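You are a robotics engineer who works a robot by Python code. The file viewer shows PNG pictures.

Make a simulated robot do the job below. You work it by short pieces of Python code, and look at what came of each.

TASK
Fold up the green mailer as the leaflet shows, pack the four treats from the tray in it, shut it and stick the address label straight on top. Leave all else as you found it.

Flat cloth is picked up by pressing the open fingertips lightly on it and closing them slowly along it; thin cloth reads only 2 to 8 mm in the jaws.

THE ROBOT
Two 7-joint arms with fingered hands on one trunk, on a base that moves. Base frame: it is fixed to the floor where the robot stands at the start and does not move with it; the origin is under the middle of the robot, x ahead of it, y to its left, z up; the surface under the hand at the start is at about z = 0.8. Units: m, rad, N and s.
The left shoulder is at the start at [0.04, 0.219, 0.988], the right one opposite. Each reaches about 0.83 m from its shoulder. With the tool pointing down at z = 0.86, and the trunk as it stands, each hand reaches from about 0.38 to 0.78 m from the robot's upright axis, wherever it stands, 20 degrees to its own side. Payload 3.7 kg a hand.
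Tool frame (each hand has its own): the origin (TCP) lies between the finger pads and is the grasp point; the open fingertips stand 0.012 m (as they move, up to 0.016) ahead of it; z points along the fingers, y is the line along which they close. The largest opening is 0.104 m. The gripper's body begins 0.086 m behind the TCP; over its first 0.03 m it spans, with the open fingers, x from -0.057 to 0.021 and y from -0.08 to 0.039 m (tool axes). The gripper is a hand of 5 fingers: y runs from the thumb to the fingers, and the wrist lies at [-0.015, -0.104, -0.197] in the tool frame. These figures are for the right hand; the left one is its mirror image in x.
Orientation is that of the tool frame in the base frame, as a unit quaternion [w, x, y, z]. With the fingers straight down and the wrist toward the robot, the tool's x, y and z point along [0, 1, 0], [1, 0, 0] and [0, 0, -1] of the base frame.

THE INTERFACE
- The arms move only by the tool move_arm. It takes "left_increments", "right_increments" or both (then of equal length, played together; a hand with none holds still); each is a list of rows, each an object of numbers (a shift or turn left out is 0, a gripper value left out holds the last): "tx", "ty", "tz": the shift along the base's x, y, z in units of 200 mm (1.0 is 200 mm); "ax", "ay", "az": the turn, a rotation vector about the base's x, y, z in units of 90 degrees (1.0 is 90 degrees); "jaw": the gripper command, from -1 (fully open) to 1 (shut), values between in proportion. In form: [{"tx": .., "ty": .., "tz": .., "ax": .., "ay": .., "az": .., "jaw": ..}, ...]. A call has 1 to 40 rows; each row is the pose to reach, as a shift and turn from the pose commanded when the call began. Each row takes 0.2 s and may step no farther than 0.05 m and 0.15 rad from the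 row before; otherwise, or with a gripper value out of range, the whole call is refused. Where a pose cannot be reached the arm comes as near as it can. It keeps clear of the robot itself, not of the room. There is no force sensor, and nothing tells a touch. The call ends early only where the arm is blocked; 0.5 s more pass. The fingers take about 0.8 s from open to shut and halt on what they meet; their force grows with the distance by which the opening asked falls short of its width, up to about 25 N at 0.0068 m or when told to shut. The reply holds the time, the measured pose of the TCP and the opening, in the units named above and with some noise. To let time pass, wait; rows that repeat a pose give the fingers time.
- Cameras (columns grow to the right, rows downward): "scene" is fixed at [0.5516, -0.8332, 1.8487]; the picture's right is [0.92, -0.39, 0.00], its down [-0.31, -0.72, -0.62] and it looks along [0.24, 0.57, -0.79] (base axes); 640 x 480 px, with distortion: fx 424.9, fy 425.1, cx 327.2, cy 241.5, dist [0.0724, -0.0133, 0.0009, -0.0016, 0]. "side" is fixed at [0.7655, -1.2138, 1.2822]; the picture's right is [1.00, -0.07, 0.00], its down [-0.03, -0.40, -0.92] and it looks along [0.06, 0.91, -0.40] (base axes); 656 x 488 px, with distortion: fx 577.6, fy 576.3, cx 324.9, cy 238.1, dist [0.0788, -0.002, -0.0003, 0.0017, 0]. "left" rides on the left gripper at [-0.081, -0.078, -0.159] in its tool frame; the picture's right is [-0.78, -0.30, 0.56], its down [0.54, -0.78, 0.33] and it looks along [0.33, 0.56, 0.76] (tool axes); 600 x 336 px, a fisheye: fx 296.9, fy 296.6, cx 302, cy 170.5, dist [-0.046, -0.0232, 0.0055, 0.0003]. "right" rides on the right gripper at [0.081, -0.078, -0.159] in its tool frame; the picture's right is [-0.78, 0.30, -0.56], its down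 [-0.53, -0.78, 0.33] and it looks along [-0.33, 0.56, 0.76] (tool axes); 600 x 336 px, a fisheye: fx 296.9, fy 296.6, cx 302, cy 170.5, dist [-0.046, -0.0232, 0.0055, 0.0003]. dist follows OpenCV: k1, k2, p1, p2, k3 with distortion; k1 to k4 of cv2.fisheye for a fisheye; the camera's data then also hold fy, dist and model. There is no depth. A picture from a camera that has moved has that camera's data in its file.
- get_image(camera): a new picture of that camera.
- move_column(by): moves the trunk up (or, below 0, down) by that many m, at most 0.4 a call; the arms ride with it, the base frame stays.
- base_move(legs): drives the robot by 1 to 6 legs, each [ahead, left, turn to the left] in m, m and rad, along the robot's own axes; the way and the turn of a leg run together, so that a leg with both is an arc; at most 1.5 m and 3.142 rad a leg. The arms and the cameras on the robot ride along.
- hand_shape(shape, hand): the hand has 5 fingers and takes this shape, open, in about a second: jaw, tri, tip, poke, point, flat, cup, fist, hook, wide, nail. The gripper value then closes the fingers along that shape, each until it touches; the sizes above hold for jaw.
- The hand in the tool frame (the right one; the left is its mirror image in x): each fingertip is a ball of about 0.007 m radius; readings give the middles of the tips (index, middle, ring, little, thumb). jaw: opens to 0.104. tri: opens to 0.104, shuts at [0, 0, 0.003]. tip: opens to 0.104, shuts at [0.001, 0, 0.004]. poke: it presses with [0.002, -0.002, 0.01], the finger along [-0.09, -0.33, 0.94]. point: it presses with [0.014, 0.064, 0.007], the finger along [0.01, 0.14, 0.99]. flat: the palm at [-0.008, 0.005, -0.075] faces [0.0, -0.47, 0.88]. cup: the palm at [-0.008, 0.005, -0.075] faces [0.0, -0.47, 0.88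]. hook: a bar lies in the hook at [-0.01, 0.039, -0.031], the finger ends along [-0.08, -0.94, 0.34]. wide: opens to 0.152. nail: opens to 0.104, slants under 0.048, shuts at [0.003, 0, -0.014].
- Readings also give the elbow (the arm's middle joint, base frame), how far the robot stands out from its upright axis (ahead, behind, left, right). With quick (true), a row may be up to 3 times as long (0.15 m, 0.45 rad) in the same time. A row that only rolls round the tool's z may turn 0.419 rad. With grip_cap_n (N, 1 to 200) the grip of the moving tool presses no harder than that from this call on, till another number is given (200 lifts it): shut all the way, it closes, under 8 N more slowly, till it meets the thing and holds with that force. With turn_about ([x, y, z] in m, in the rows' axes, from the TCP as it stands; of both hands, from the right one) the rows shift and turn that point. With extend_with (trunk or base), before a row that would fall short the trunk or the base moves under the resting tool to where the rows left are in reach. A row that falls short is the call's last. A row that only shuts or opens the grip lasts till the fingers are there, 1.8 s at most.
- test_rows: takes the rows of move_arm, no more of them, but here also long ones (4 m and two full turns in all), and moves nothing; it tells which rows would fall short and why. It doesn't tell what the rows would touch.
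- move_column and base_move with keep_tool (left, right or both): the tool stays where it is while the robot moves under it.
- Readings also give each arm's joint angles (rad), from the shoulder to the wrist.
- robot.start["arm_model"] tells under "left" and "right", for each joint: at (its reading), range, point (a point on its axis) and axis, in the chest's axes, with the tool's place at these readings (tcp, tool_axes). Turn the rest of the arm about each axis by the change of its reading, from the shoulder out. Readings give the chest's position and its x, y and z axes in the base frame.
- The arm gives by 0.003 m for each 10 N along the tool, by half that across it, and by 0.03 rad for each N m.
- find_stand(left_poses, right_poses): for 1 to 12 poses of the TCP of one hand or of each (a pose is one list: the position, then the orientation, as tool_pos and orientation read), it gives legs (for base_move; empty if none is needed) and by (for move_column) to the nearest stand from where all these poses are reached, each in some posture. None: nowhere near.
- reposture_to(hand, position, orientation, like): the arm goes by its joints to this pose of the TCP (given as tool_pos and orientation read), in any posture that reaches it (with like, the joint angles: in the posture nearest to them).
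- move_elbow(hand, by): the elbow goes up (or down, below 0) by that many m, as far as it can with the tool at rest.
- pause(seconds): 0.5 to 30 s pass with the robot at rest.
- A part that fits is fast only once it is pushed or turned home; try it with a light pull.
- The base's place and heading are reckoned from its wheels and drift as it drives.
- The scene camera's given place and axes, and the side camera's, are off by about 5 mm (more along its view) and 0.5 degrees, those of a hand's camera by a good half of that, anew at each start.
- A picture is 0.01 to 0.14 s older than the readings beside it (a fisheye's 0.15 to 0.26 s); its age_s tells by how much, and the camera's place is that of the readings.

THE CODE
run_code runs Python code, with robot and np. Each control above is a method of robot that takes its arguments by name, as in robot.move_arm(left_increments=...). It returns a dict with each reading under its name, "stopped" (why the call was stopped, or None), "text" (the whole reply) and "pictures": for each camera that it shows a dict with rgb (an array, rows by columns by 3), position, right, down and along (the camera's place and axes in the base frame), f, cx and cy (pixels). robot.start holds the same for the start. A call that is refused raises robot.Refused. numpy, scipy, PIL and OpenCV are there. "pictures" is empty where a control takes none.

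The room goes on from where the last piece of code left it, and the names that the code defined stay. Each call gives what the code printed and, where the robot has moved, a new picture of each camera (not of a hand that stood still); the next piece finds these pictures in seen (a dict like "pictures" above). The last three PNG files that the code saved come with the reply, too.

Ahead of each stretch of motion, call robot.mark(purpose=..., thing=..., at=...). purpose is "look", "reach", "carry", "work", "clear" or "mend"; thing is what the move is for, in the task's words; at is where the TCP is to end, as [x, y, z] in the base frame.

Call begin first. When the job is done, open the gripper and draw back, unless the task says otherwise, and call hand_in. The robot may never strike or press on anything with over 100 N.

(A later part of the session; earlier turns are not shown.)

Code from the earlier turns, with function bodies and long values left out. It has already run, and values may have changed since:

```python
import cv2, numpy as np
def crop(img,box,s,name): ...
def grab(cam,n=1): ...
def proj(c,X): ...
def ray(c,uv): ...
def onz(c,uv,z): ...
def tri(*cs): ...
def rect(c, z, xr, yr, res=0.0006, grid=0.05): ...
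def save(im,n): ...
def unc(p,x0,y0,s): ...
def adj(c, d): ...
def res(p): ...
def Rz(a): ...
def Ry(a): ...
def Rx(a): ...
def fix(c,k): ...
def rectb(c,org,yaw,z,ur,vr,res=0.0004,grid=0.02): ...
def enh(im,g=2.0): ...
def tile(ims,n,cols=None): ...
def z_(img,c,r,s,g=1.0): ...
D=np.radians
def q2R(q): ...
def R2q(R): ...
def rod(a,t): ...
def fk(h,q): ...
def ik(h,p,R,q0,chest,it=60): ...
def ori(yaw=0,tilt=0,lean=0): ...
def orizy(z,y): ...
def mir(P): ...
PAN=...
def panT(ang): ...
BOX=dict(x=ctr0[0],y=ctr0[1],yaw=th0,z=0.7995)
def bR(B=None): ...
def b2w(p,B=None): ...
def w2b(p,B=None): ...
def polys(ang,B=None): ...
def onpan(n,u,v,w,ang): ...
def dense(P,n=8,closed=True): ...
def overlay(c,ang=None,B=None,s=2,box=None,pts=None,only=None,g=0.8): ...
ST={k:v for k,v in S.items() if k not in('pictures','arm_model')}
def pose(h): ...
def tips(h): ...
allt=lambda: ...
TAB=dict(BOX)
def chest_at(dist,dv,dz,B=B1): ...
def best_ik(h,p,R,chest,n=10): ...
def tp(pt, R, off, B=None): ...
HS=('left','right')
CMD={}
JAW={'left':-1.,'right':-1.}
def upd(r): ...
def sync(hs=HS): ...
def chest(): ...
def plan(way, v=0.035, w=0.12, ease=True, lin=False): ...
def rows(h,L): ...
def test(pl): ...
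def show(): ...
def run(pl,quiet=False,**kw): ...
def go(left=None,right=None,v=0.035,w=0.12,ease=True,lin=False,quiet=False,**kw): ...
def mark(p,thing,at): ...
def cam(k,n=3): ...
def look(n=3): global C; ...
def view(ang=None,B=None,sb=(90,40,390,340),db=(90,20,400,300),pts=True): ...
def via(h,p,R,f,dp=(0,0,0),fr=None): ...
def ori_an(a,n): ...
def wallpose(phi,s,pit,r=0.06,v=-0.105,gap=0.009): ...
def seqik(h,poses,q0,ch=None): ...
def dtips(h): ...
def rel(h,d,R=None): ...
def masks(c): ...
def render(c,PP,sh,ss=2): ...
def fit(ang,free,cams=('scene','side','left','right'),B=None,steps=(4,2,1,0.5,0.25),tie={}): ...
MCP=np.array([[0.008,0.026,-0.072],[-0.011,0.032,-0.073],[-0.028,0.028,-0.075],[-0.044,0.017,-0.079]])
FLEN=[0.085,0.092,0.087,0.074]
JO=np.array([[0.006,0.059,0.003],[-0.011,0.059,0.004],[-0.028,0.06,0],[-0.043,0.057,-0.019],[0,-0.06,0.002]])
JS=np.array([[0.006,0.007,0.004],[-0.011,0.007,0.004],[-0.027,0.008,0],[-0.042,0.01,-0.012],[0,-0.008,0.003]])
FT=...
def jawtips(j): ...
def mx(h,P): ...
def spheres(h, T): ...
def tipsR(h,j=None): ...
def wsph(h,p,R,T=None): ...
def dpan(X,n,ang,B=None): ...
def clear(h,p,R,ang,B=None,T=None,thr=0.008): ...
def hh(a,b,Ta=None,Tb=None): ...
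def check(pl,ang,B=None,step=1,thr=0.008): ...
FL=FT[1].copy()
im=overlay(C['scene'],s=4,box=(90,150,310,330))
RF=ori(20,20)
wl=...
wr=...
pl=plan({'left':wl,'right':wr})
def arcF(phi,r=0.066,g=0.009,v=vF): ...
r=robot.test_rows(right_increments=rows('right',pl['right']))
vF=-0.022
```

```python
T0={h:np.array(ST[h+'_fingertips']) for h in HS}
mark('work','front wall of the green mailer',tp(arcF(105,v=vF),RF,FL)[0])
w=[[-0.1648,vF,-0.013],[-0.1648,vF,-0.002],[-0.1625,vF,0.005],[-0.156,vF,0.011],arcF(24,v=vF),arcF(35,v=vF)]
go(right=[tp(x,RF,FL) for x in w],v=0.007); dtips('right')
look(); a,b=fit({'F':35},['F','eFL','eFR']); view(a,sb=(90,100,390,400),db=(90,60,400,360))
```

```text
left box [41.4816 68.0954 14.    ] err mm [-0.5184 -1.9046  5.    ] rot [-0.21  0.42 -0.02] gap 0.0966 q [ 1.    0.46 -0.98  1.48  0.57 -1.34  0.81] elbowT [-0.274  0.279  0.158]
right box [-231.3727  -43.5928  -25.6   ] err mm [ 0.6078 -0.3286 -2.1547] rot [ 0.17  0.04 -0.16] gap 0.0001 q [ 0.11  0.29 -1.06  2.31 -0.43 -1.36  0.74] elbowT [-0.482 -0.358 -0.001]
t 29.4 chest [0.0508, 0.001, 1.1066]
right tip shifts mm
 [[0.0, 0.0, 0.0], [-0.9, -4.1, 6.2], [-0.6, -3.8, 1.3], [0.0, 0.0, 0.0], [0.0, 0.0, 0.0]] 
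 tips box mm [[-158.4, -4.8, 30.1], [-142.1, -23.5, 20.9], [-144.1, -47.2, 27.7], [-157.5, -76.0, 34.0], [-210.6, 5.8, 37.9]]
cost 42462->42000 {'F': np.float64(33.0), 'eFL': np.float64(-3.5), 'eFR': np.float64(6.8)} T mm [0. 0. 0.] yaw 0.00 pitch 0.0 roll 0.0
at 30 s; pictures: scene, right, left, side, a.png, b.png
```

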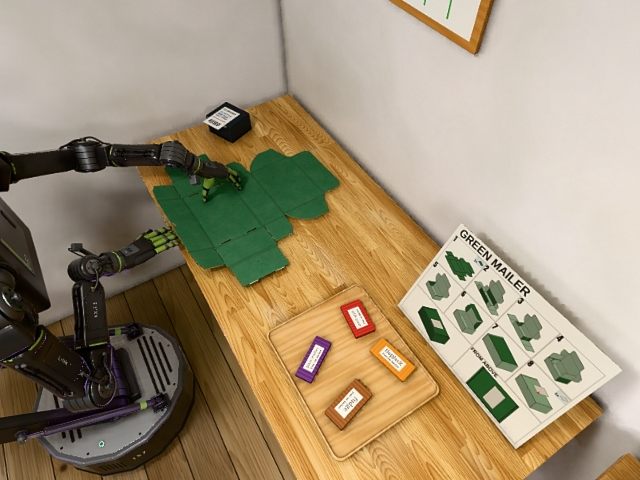

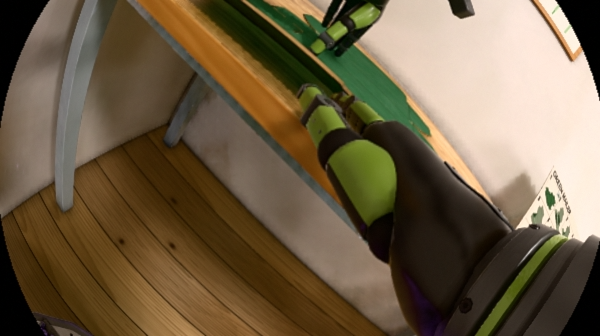

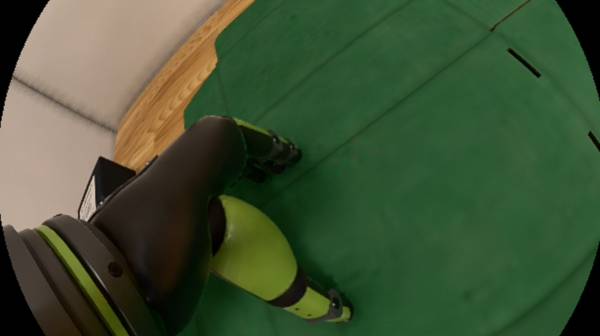

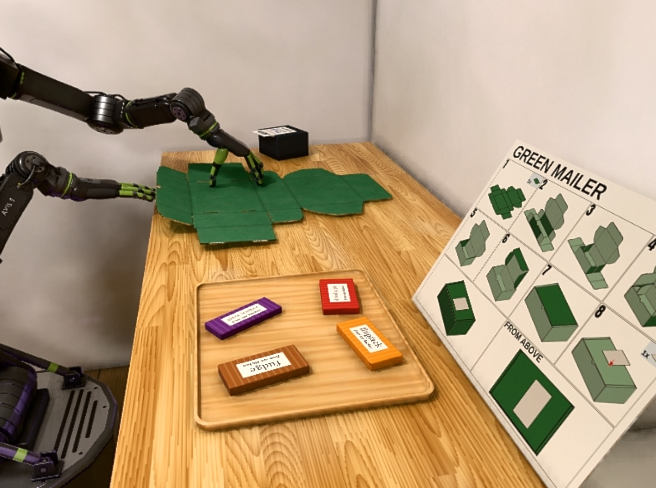

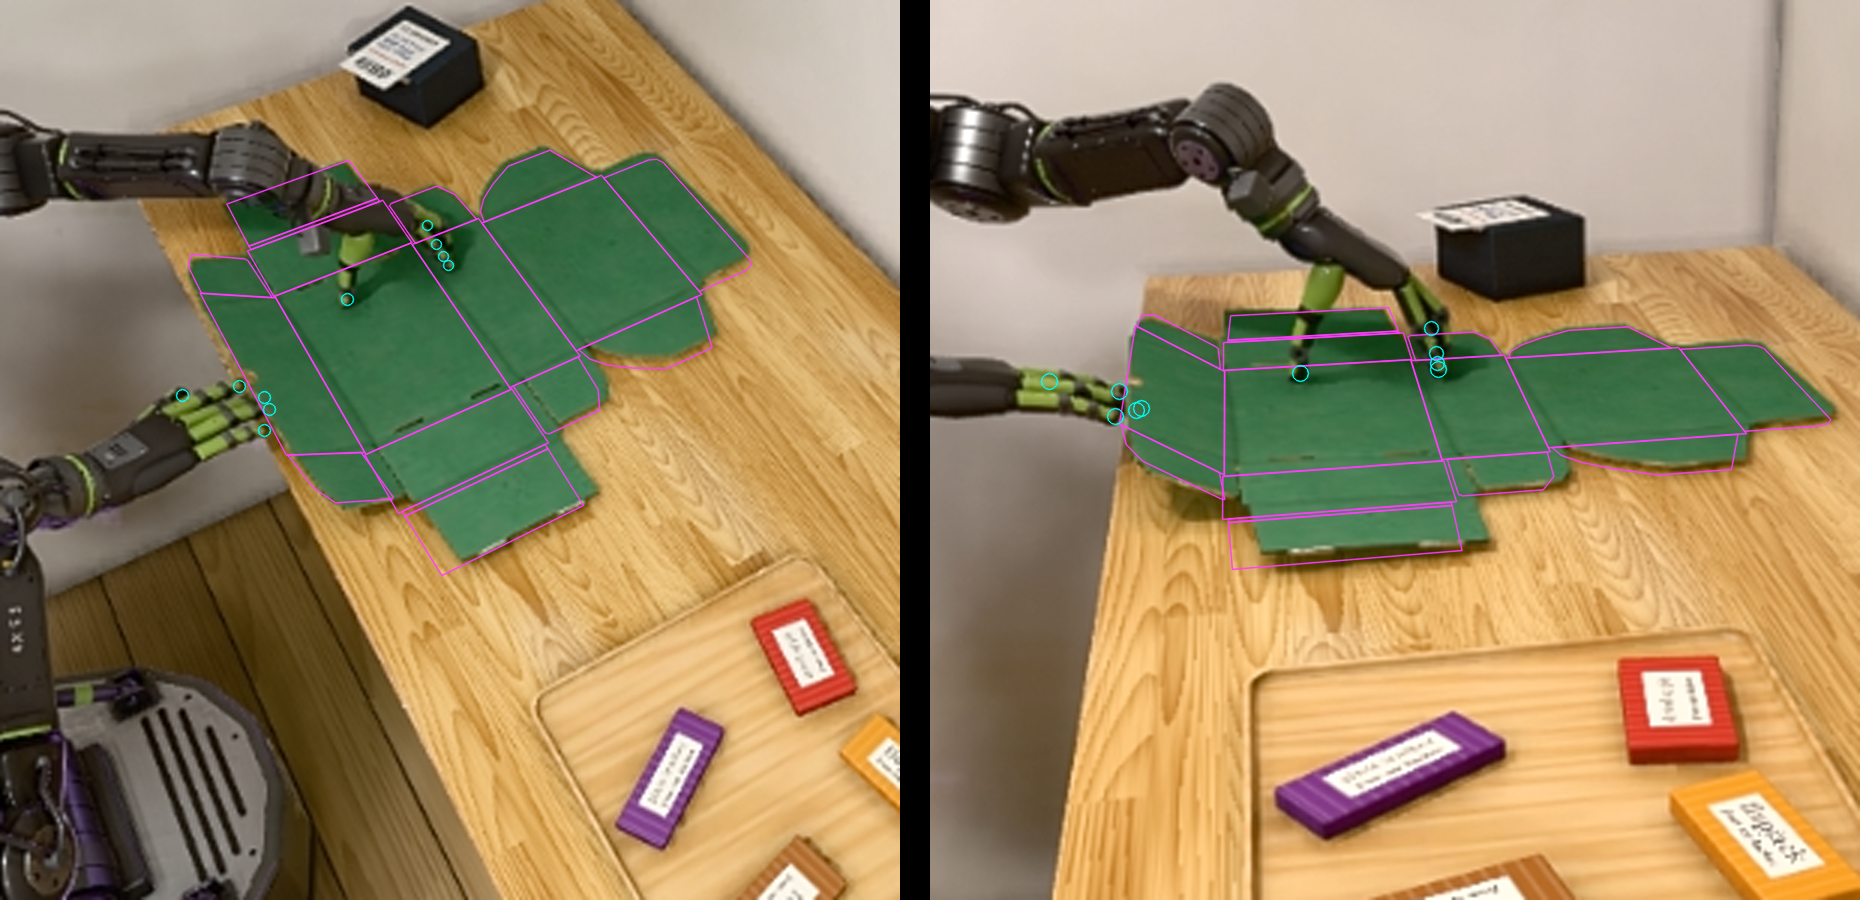

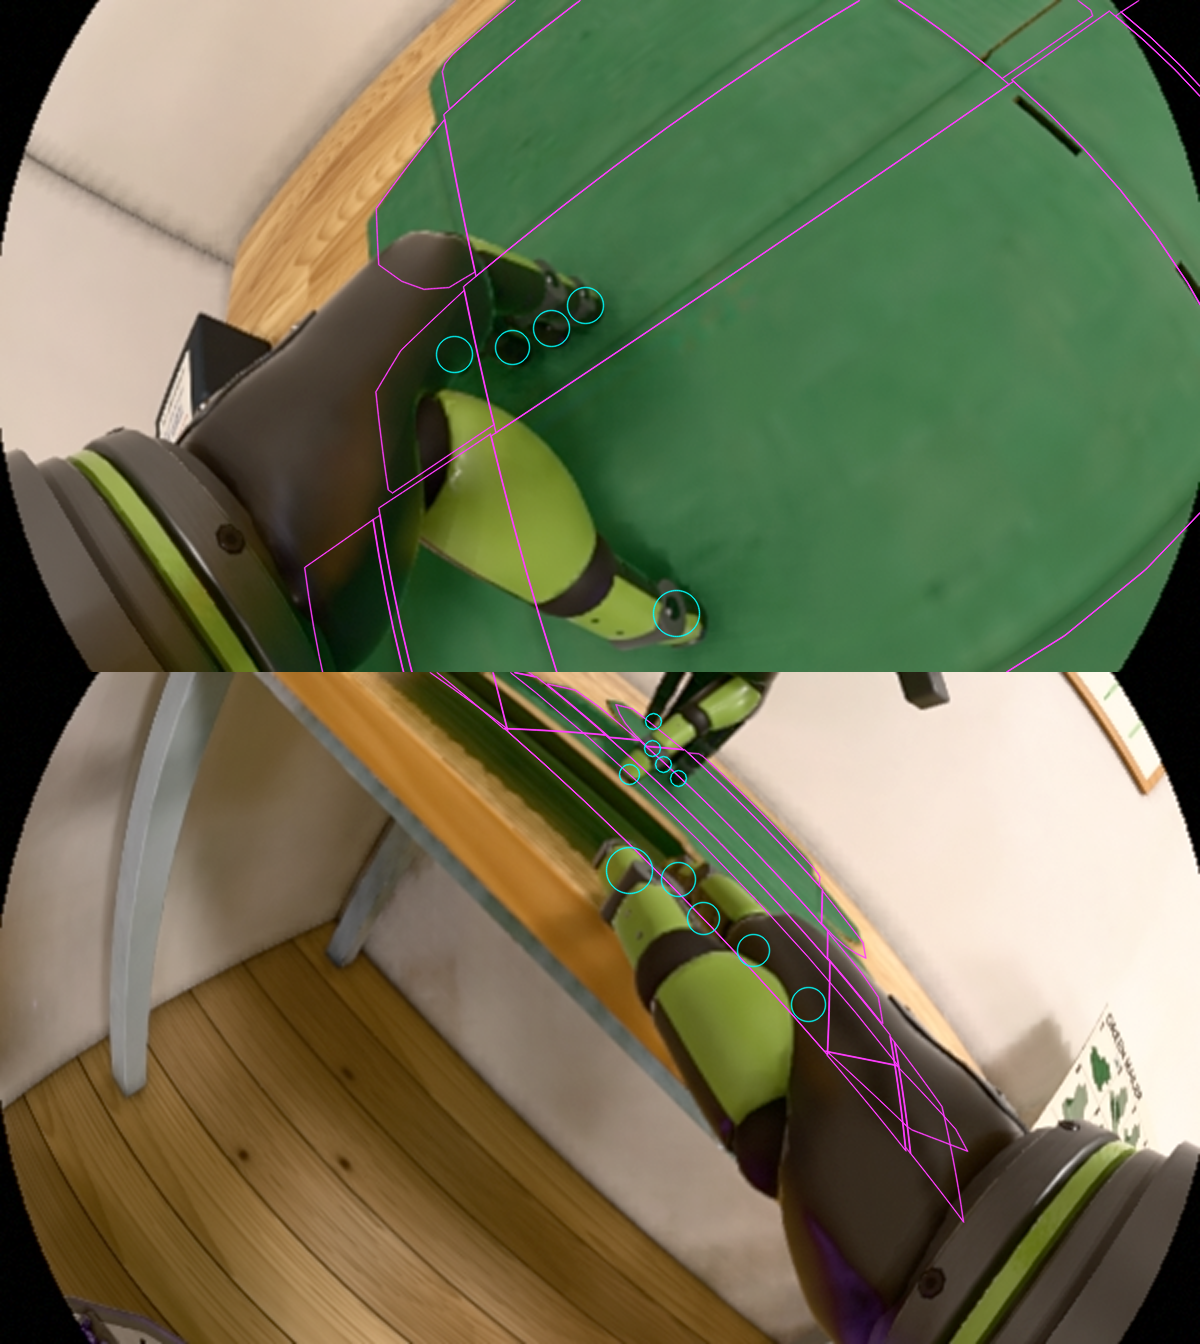

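```python
def masks(c):
    hsv=cv2.cvtColor(cv2.GaussianBlur(c['rgb'],(0,0),0.6),cv2.COLOR_RGB2HSV).astype(float); H,Sa,V=hsv[...,0]*2,hsv[...,1],hsv[...,2]
    g=(H>92)&(H<175)&(Sa>70)&(V>22)
    bg=((H>15)&(H<48)&(Sa>75)&(V>60))|((Sa<75)&(V>125))
    edge=cv2.dilate(g.astype(np.uint8),np.ones((3,3)))&cv2.dilate(bg.astype(np.uint8),np.ones((5,5)))
    f=c['rgb'].astype(float); soft=np.clip((f[...,1]-f[...,0])/(f[...,1]+10)*1.6+0.42,0,1)
    G=np.where(g,1.,0.); G=np.where((edge>0)&~g&~bg,soft,G)
    W=(g|bg|(edge>0)).astype(np.float32)
    if c['model']!='fisheye': W[:,425:]=0; W[:8]=0
    return G.astype(np.float32),W
dtips('left')
a,b=fit({'F':25},['u','v','w','yaw','roll','pitch','F','B','lid','oL','oR'],('scene','side','left'))
a,b=fit(a,['u','v','w','yaw','roll','pitch','F','B','lid','oL','oR','eFR','eFL'],('scene','side','left'),B=b,steps=(1,.5,.25))
view(a,b,sb=(120,120,380,320),db=(120,120,420,280))
crop(C['side']['rgb'],(130,140,400,265),6,'c.png')
```

```text
left tip shifts mm
 [[0.0, 0.0, 0.0], [0.8, -0.1, -1.3], [0.0, 0.0, 0.0], [0.0, 0.0, 0.0], [1.1, 1.3, -0.2]] 
 tips box mm [[99.5, 62.1, 10.5], [100.3, 79.4, 10.4], [101.0, 96.3, 14.2], [99.3, 111.0, 33.0], [-17.2, 68.8, 12.9]]
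cost 10400->2607 {'F': np.float64(24.0), 'B': np.float64(0.0), 'lid': np.float64(0.5), 'oL': np.float64(0.5), 'oR': np.float64(0.0)} T mm [6.7 0.7 4. ] yaw 2.48 pitch 1.1 roll -0.9
cost 2607->2560 {'F': np.float64(23.0), 'B': np.float64(0.0), 'lid': np.float64(0.5), 'oL': np.float64(0.5), 'oR': np.float64(0.0), 'eFR': np.float64(1.8), 'eFL': np.float64(0.0)} T mm [6.7 0.7 4. ] yaw 2.48 pitch 1.1 roll -0.9
at 30 s; pictures: a.png, b.png, c.png
```

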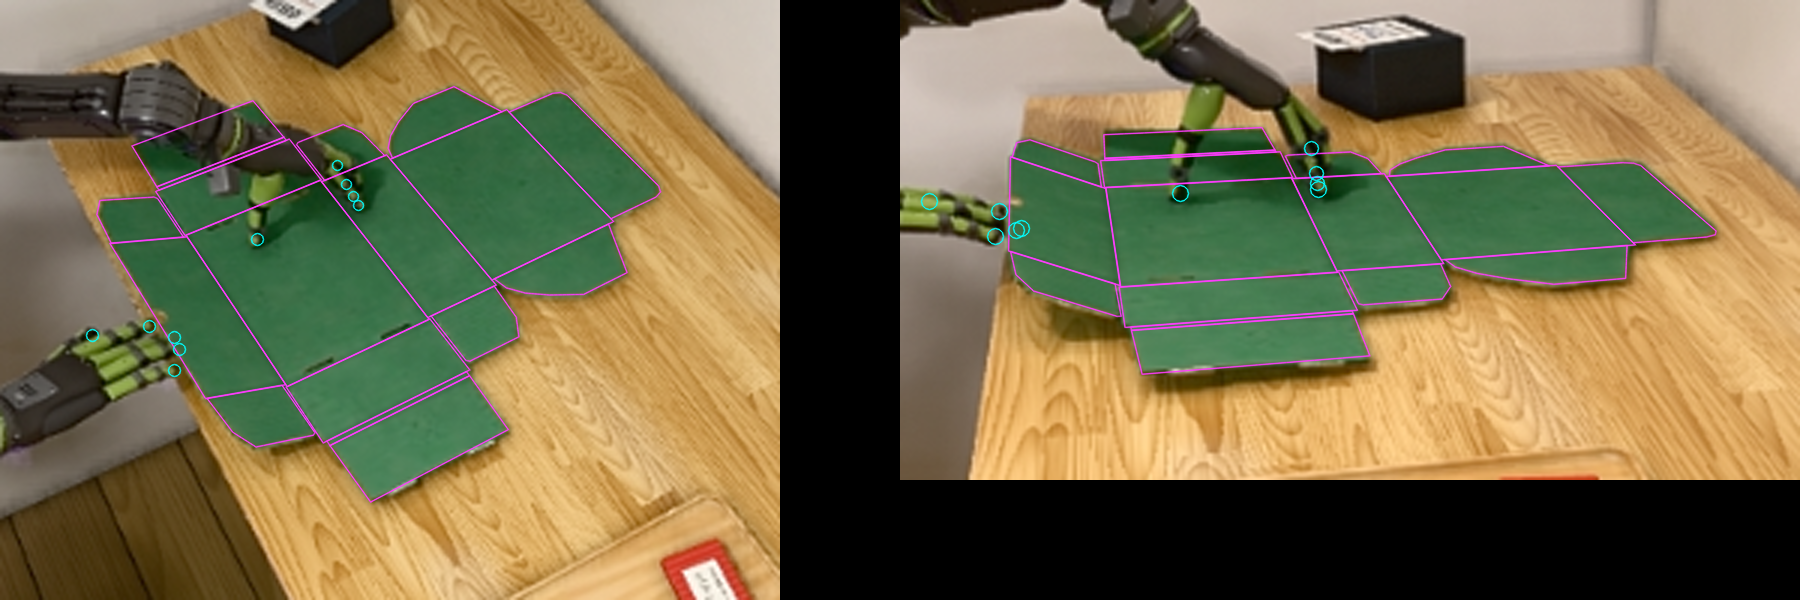

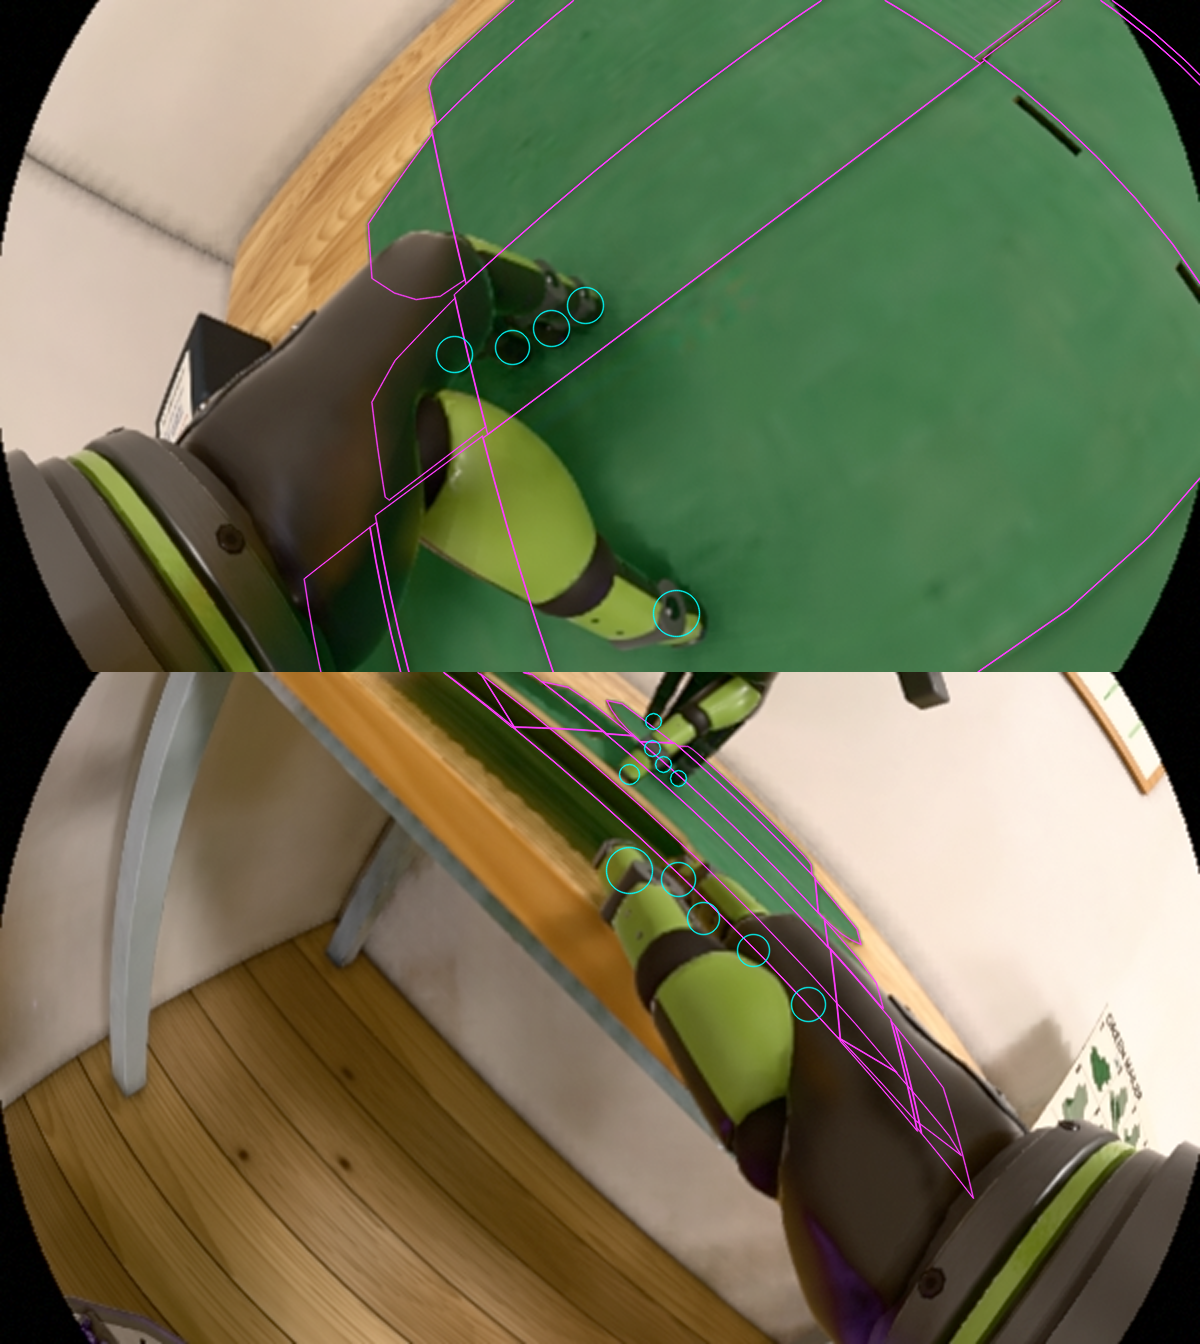

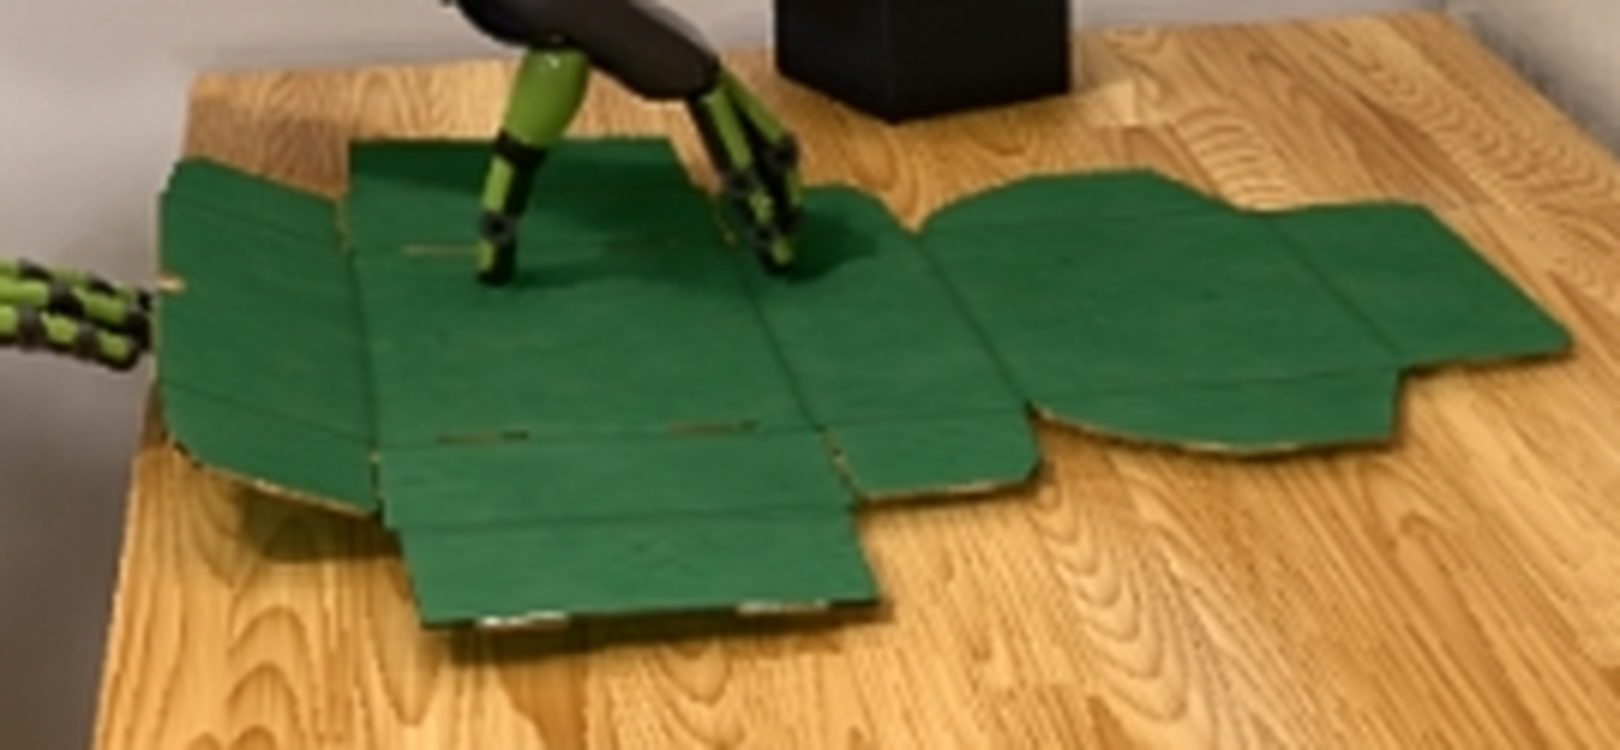

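```python
BOX.update(b); BOX.update(z=0.802,pitch=0,roll=0)
w=[arcF(42,v=0.005),arcF(50,v=0.045),arcF(62,v=0.066),arcF(75,v=0.07)]
go(left=[rel('left',[0,0,-0.003])]*4,right=[tp(x,RF,FL) for x in w],v=0.012); dtips('right'); dtips('left')
look(); a,b=fit({'F':65},['u','v','w','yaw','roll','pitch','F'],('scene','side','left')); view(a,b,sb=(120,120,380,320),db=(120,120,420,280))
```

```text
left box [39.0264 67.3438 13.6   ] err mm [ 0.8188 -0.3194  7.6   ] rot [ 0.04  0.32 -0.18] gap 0.0959 q [ 1.    0.46 -0.98  1.47  0.56 -1.33  0.8 ] elbowT [-0.275  0.279  0.156]
right box [-200.6407   48.7912    6.8   ] err mm [-2.1111  0.0554 -0.6927] rot [-0.02  0.32 -0.2 ] gap 0.0001 q [ 0.27  0.01 -1.07  2.09 -0.38 -1.44  0.66] elbowT [-0.431 -0.269  0.001]
t 34.8 chest [0.0508, 0.0019, 1.1073]
right tip shifts mm
 [[0.0, 0.0, 0.0], [-0.8, 1.2, -0.1], [0.2, 2.0, -3.0], [0.0, 0.0, 0.0], [0.0, 0.0, 0.0]] 
 tips box mm [[-127.4, 87.7, 62.0], [-108.5, 70.1, 60.5], [-109.6, 47.4, 65.7], [-126.5, 16.5, 66.1], [-179.5, 98.4, 70.0]]
left tip shifts mm
 [[0.0, 0.0, 0.0], [-0.5, 0.8, -0.4], [0.0, 0.0, 0.0], [0.0, 0.0, 0.0], [-0.9, 3.9, 0.6]] 
 tips box mm [[96.7, 58.7, 10.2], [99.1, 74.6, 9.3], [99.8, 92.8, 14.0], [98.8, 107.4, 32.9], [-17.1, 68.6, 11.6]]
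cost 7144->2173 {'F': np.float64(70.2)} T mm [12.7  1.8  0.5] yaw 3.00 pitch 0.5 roll -0.1
at 36 s; pictures: scene, right, side, a.png, b.png
```

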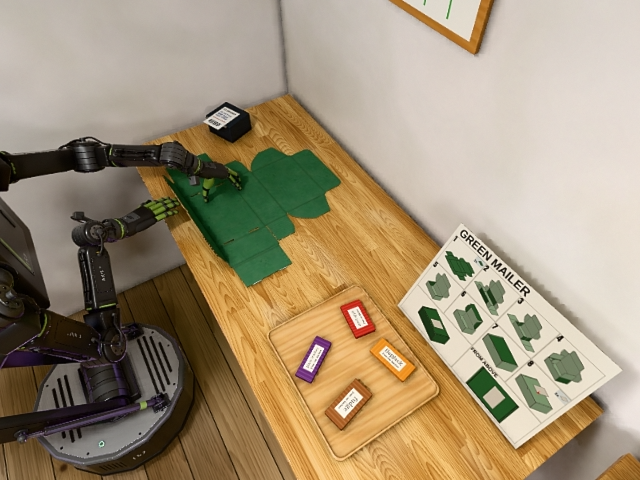

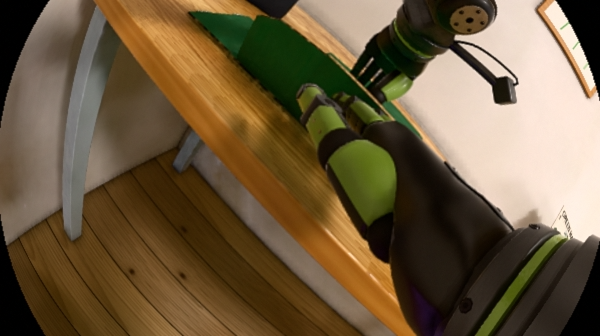

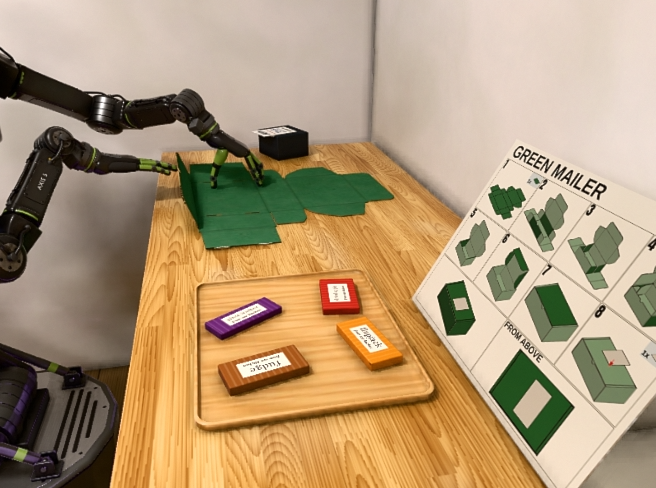

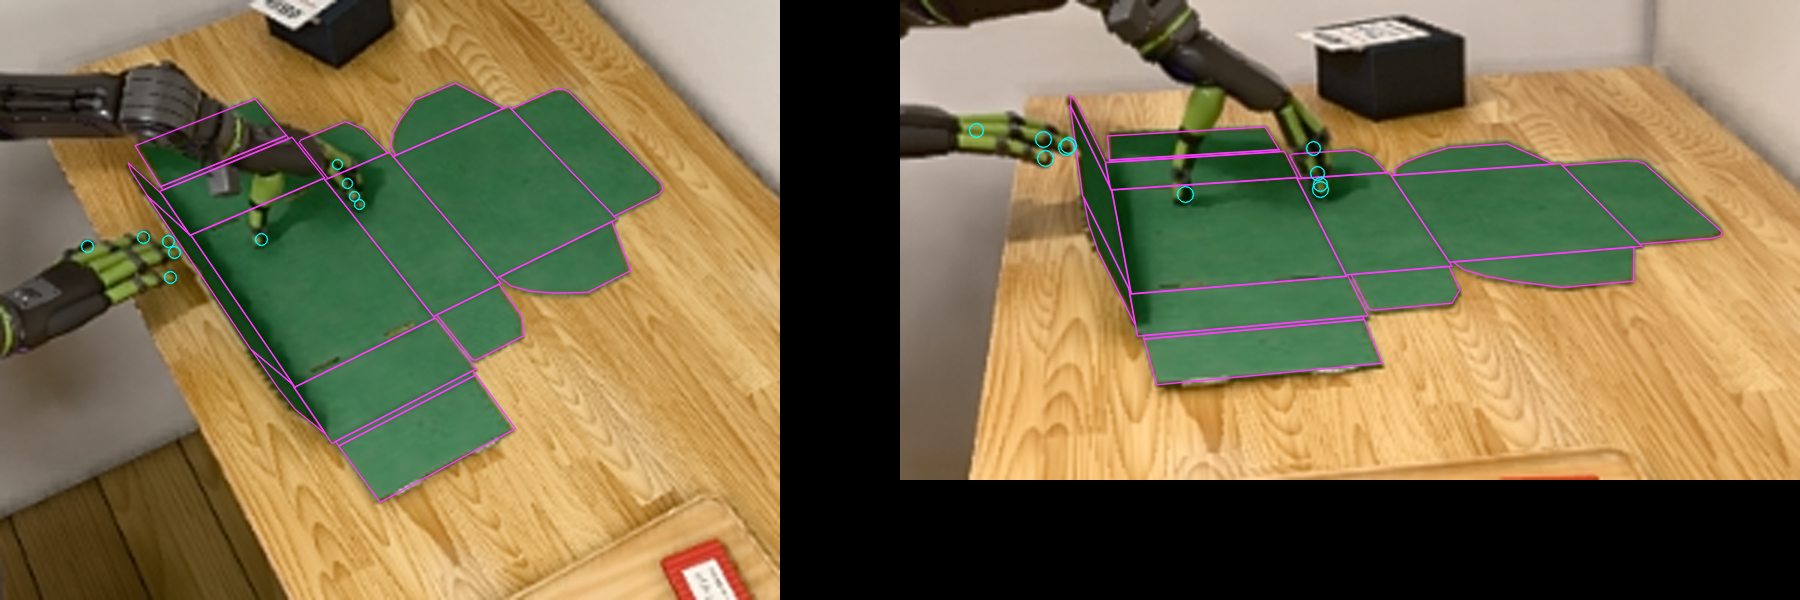

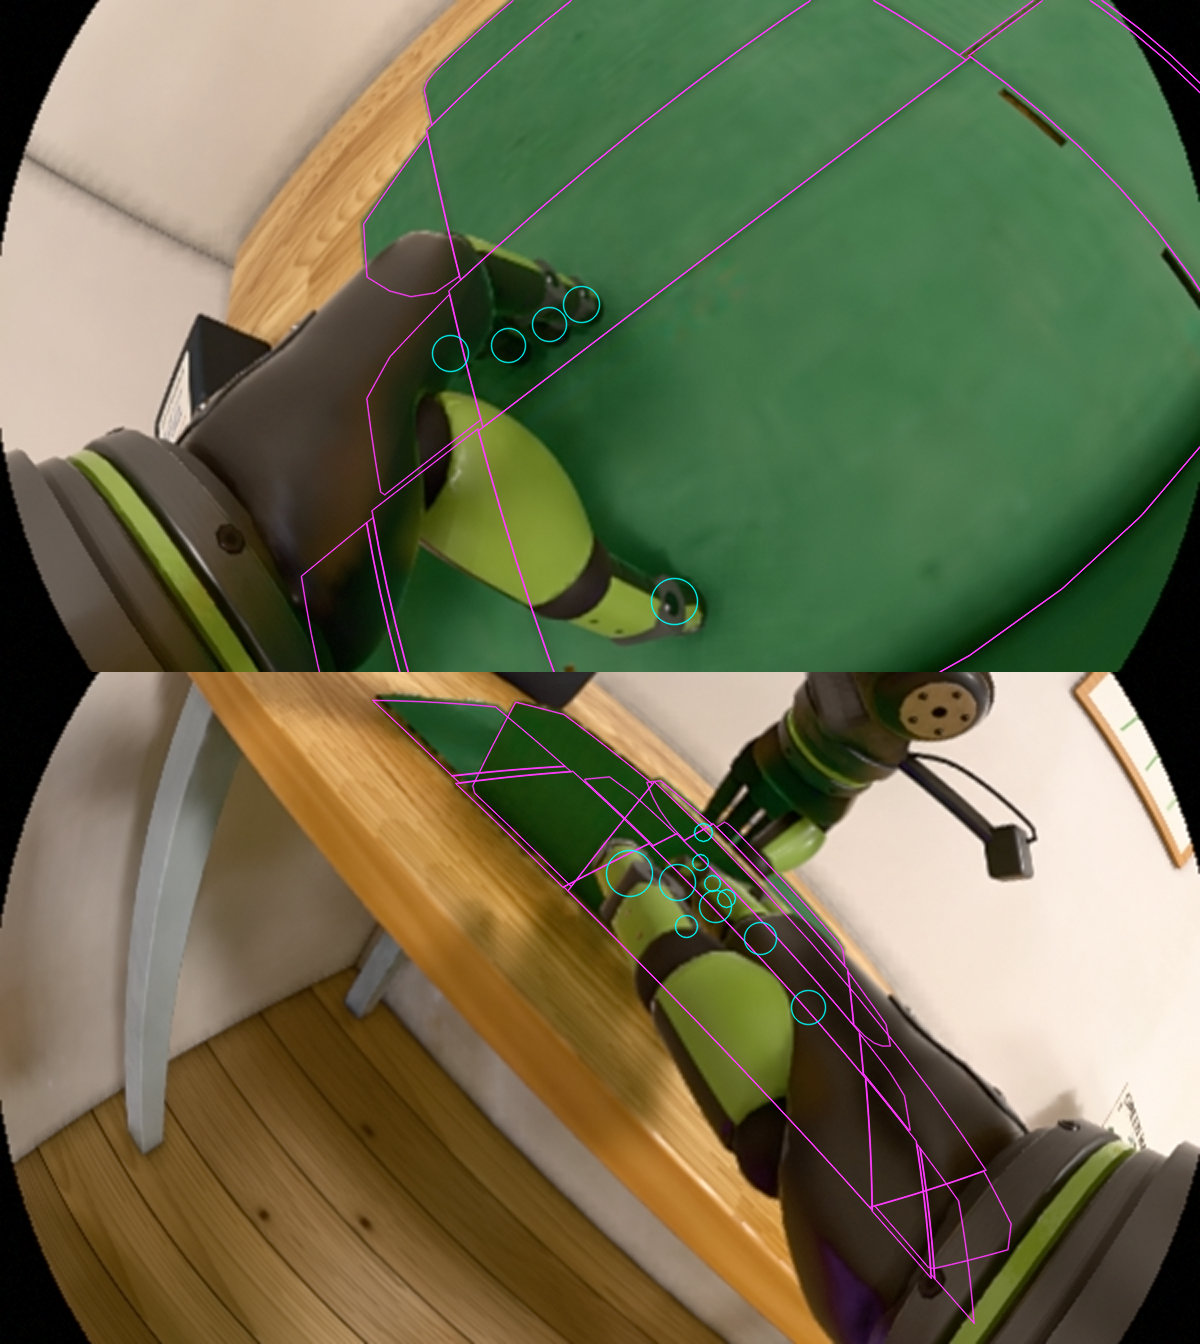

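```python
BOX.update(b); BOX.update(z=0.802,pitch=0,roll=0)
w=[arcF(x,v=0.068) for x in (80,92,104,114)]
go(right=[tp(x,RF,FL) for x in w],v=0.012); dtips('right'); dtips('left')
look(); a,b=fit({'F':105},['u','v','yaw','F'],('scene','side','left')); view(a,b,sb=(120,120,380,320),db=(120,120,420,280))
```

```text
left box [32.8681 63.9945 10.8   ] err mm [ 0.0487 -2.6207  4.8   ] rot [-0.06 -0.48  0.07] gap 0.0924 q [ 0.99  0.46 -0.99  1.48  0.55 -1.33  0.82] elbowT [-0.275  0.279  0.156]
right box [-154.0075   47.7044   11.3   ] err mm [0.124  0.9686 1.2744] rot [ 0.1  -0.64  0.48] gap 0.0001 q [ 0.38  0.01 -0.98  1.98 -0.26 -1.35  0.62] elbowT [-0.401 -0.271  0.015]
t 39.3 chest [0.0508, 0.0016, 1.1076]
right tip shifts mm
 [[0.0, 0.0, 0.0], [-0.5, 1.4, -1.7], [-1.9, -0.9, 0.1], [0.0, 0.0, 0.0], [0.0, 0.0, 0.0]] 
 tips box mm [[-82.2, 87.4, 67.8], [-63.5, 70.1, 68.1], [-64.7, 44.7, 67.8], [-80.5, 16.2, 71.8], [-134.5, 97.4, 75.0]]
left tip shifts mm
 [[0.0, 0.0, 0.0], [-0.2, -1.1, -1.7], [0.0, 0.0, 0.0], [0.0, 0.0, 0.0], [0.0, 4.0, -0.4]] 
 tips box mm [[90.5, 55.0, 8.2], [91.1, 71.3, 8.6], [93.7, 89.1, 12.0], [92.5, 103.8, 30.9], [-23.1, 66.5, 9.0]]
cost 4245->4168 {'F': np.float64(108.2)} T mm [12.8  0.3  0. ] yaw 3.00 pitch 0.0 roll 0.0
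at 40 s; pictures: scene, right, side, a.png, b.png
```

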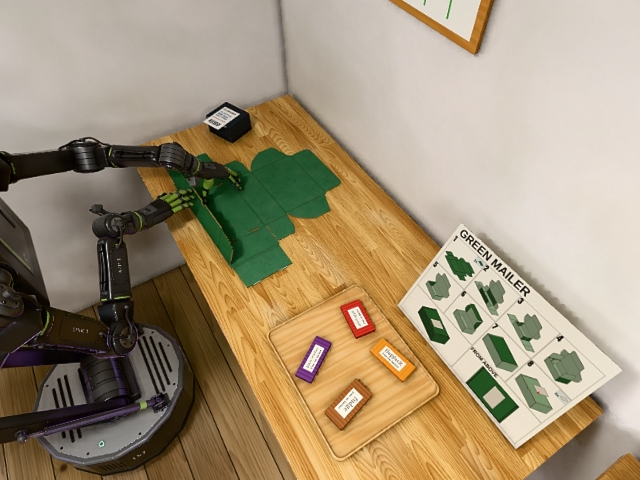

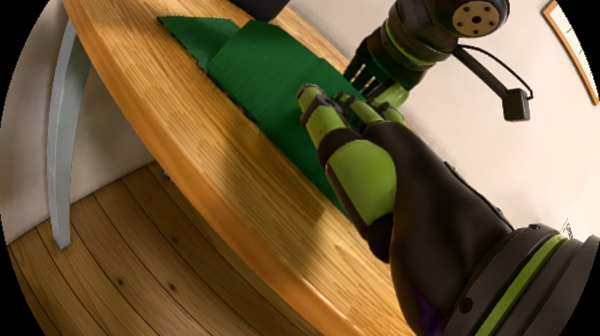

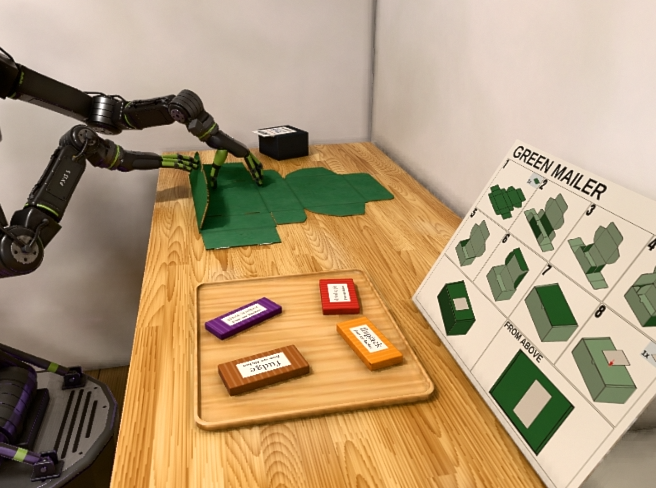

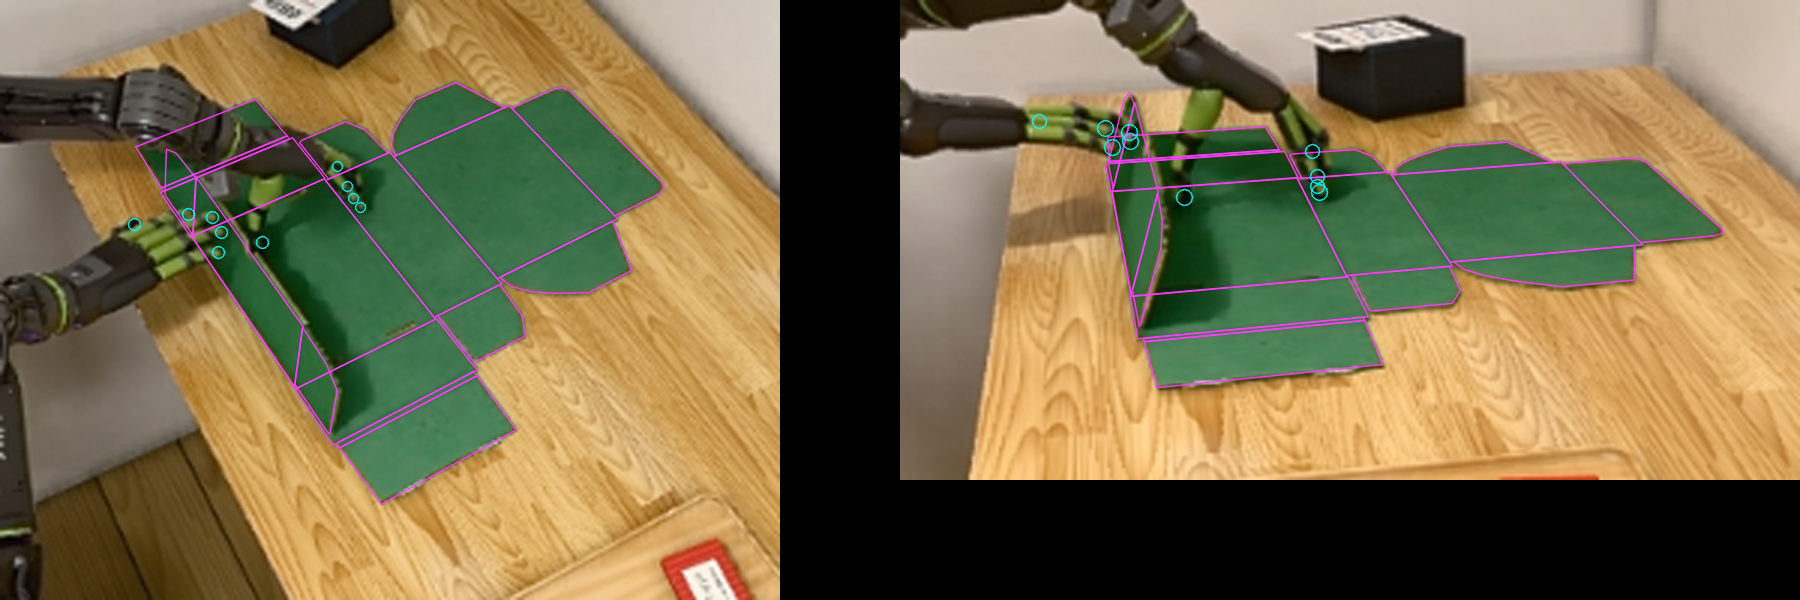

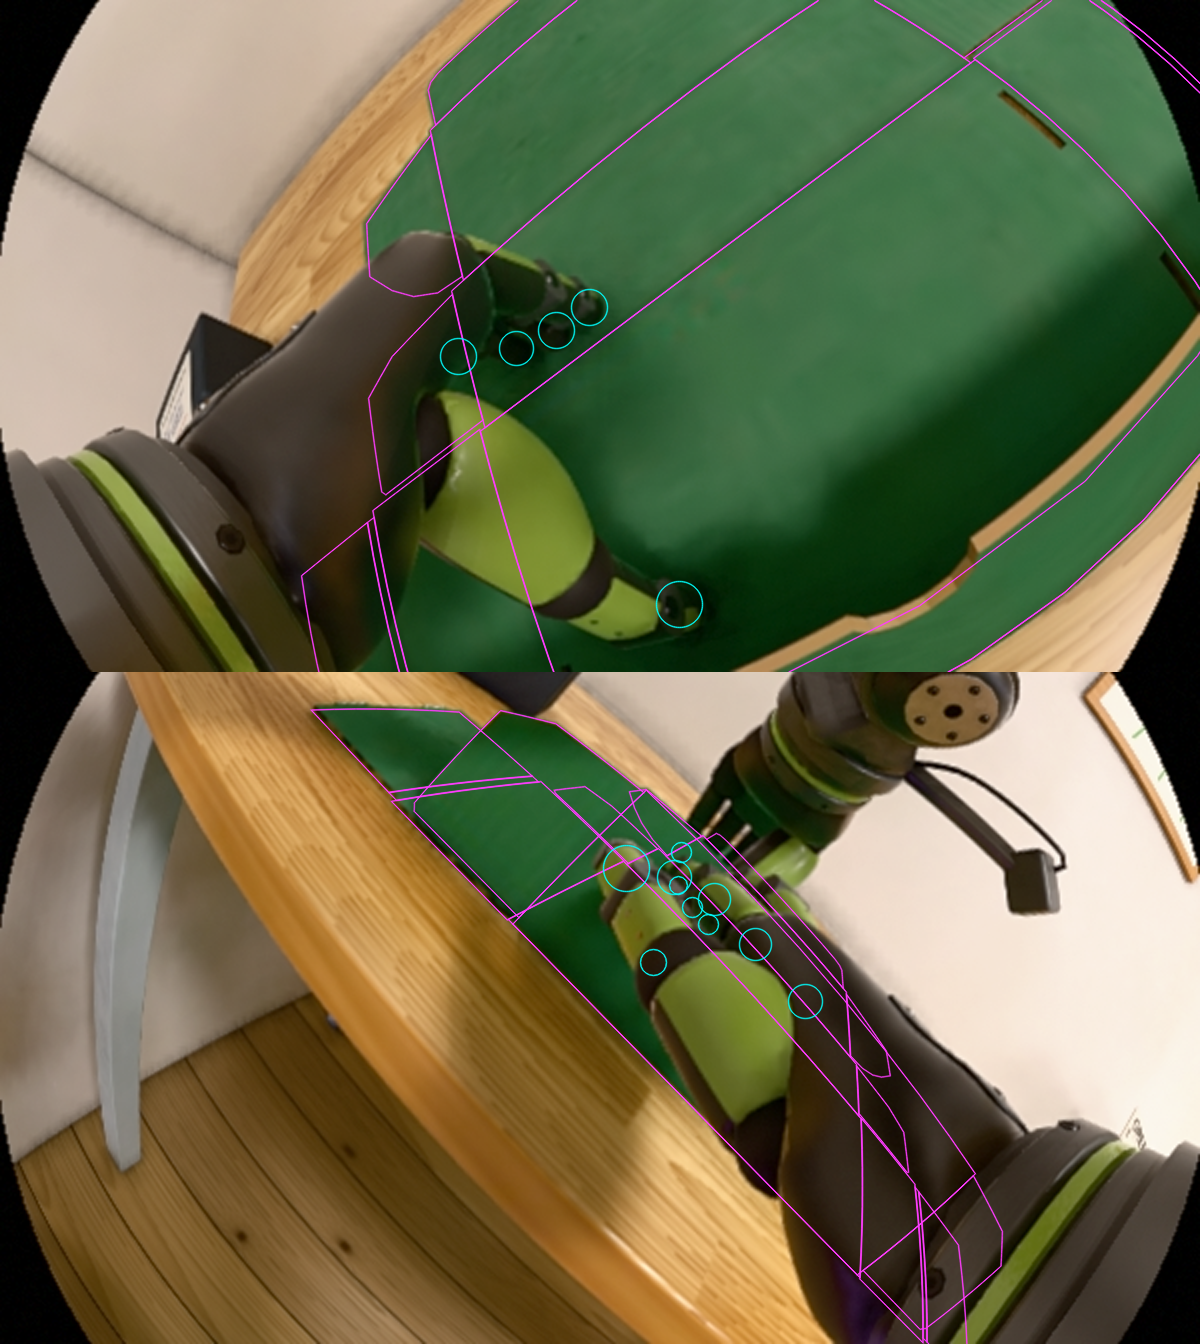

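```python
BOX.update(b)
go(right=[tp(arcF(x,v=0.068),RF,FL) for x in (95,68)],v=0.02,quiet=True)
look(); a,b=fit({'F':85},['F'],('scene','side','left')); view(a,b,sb=(120,120,380,320),db=(120,120,420,280))
```

```text
cost 3696->2307 {'F': np.float64(76.0)} T mm [12.8  0.3  0. ] yaw 3.00 pitch 0.0 roll 0.0
at 41 s; pictures: scene, right, left, side, a.png, b.png
```

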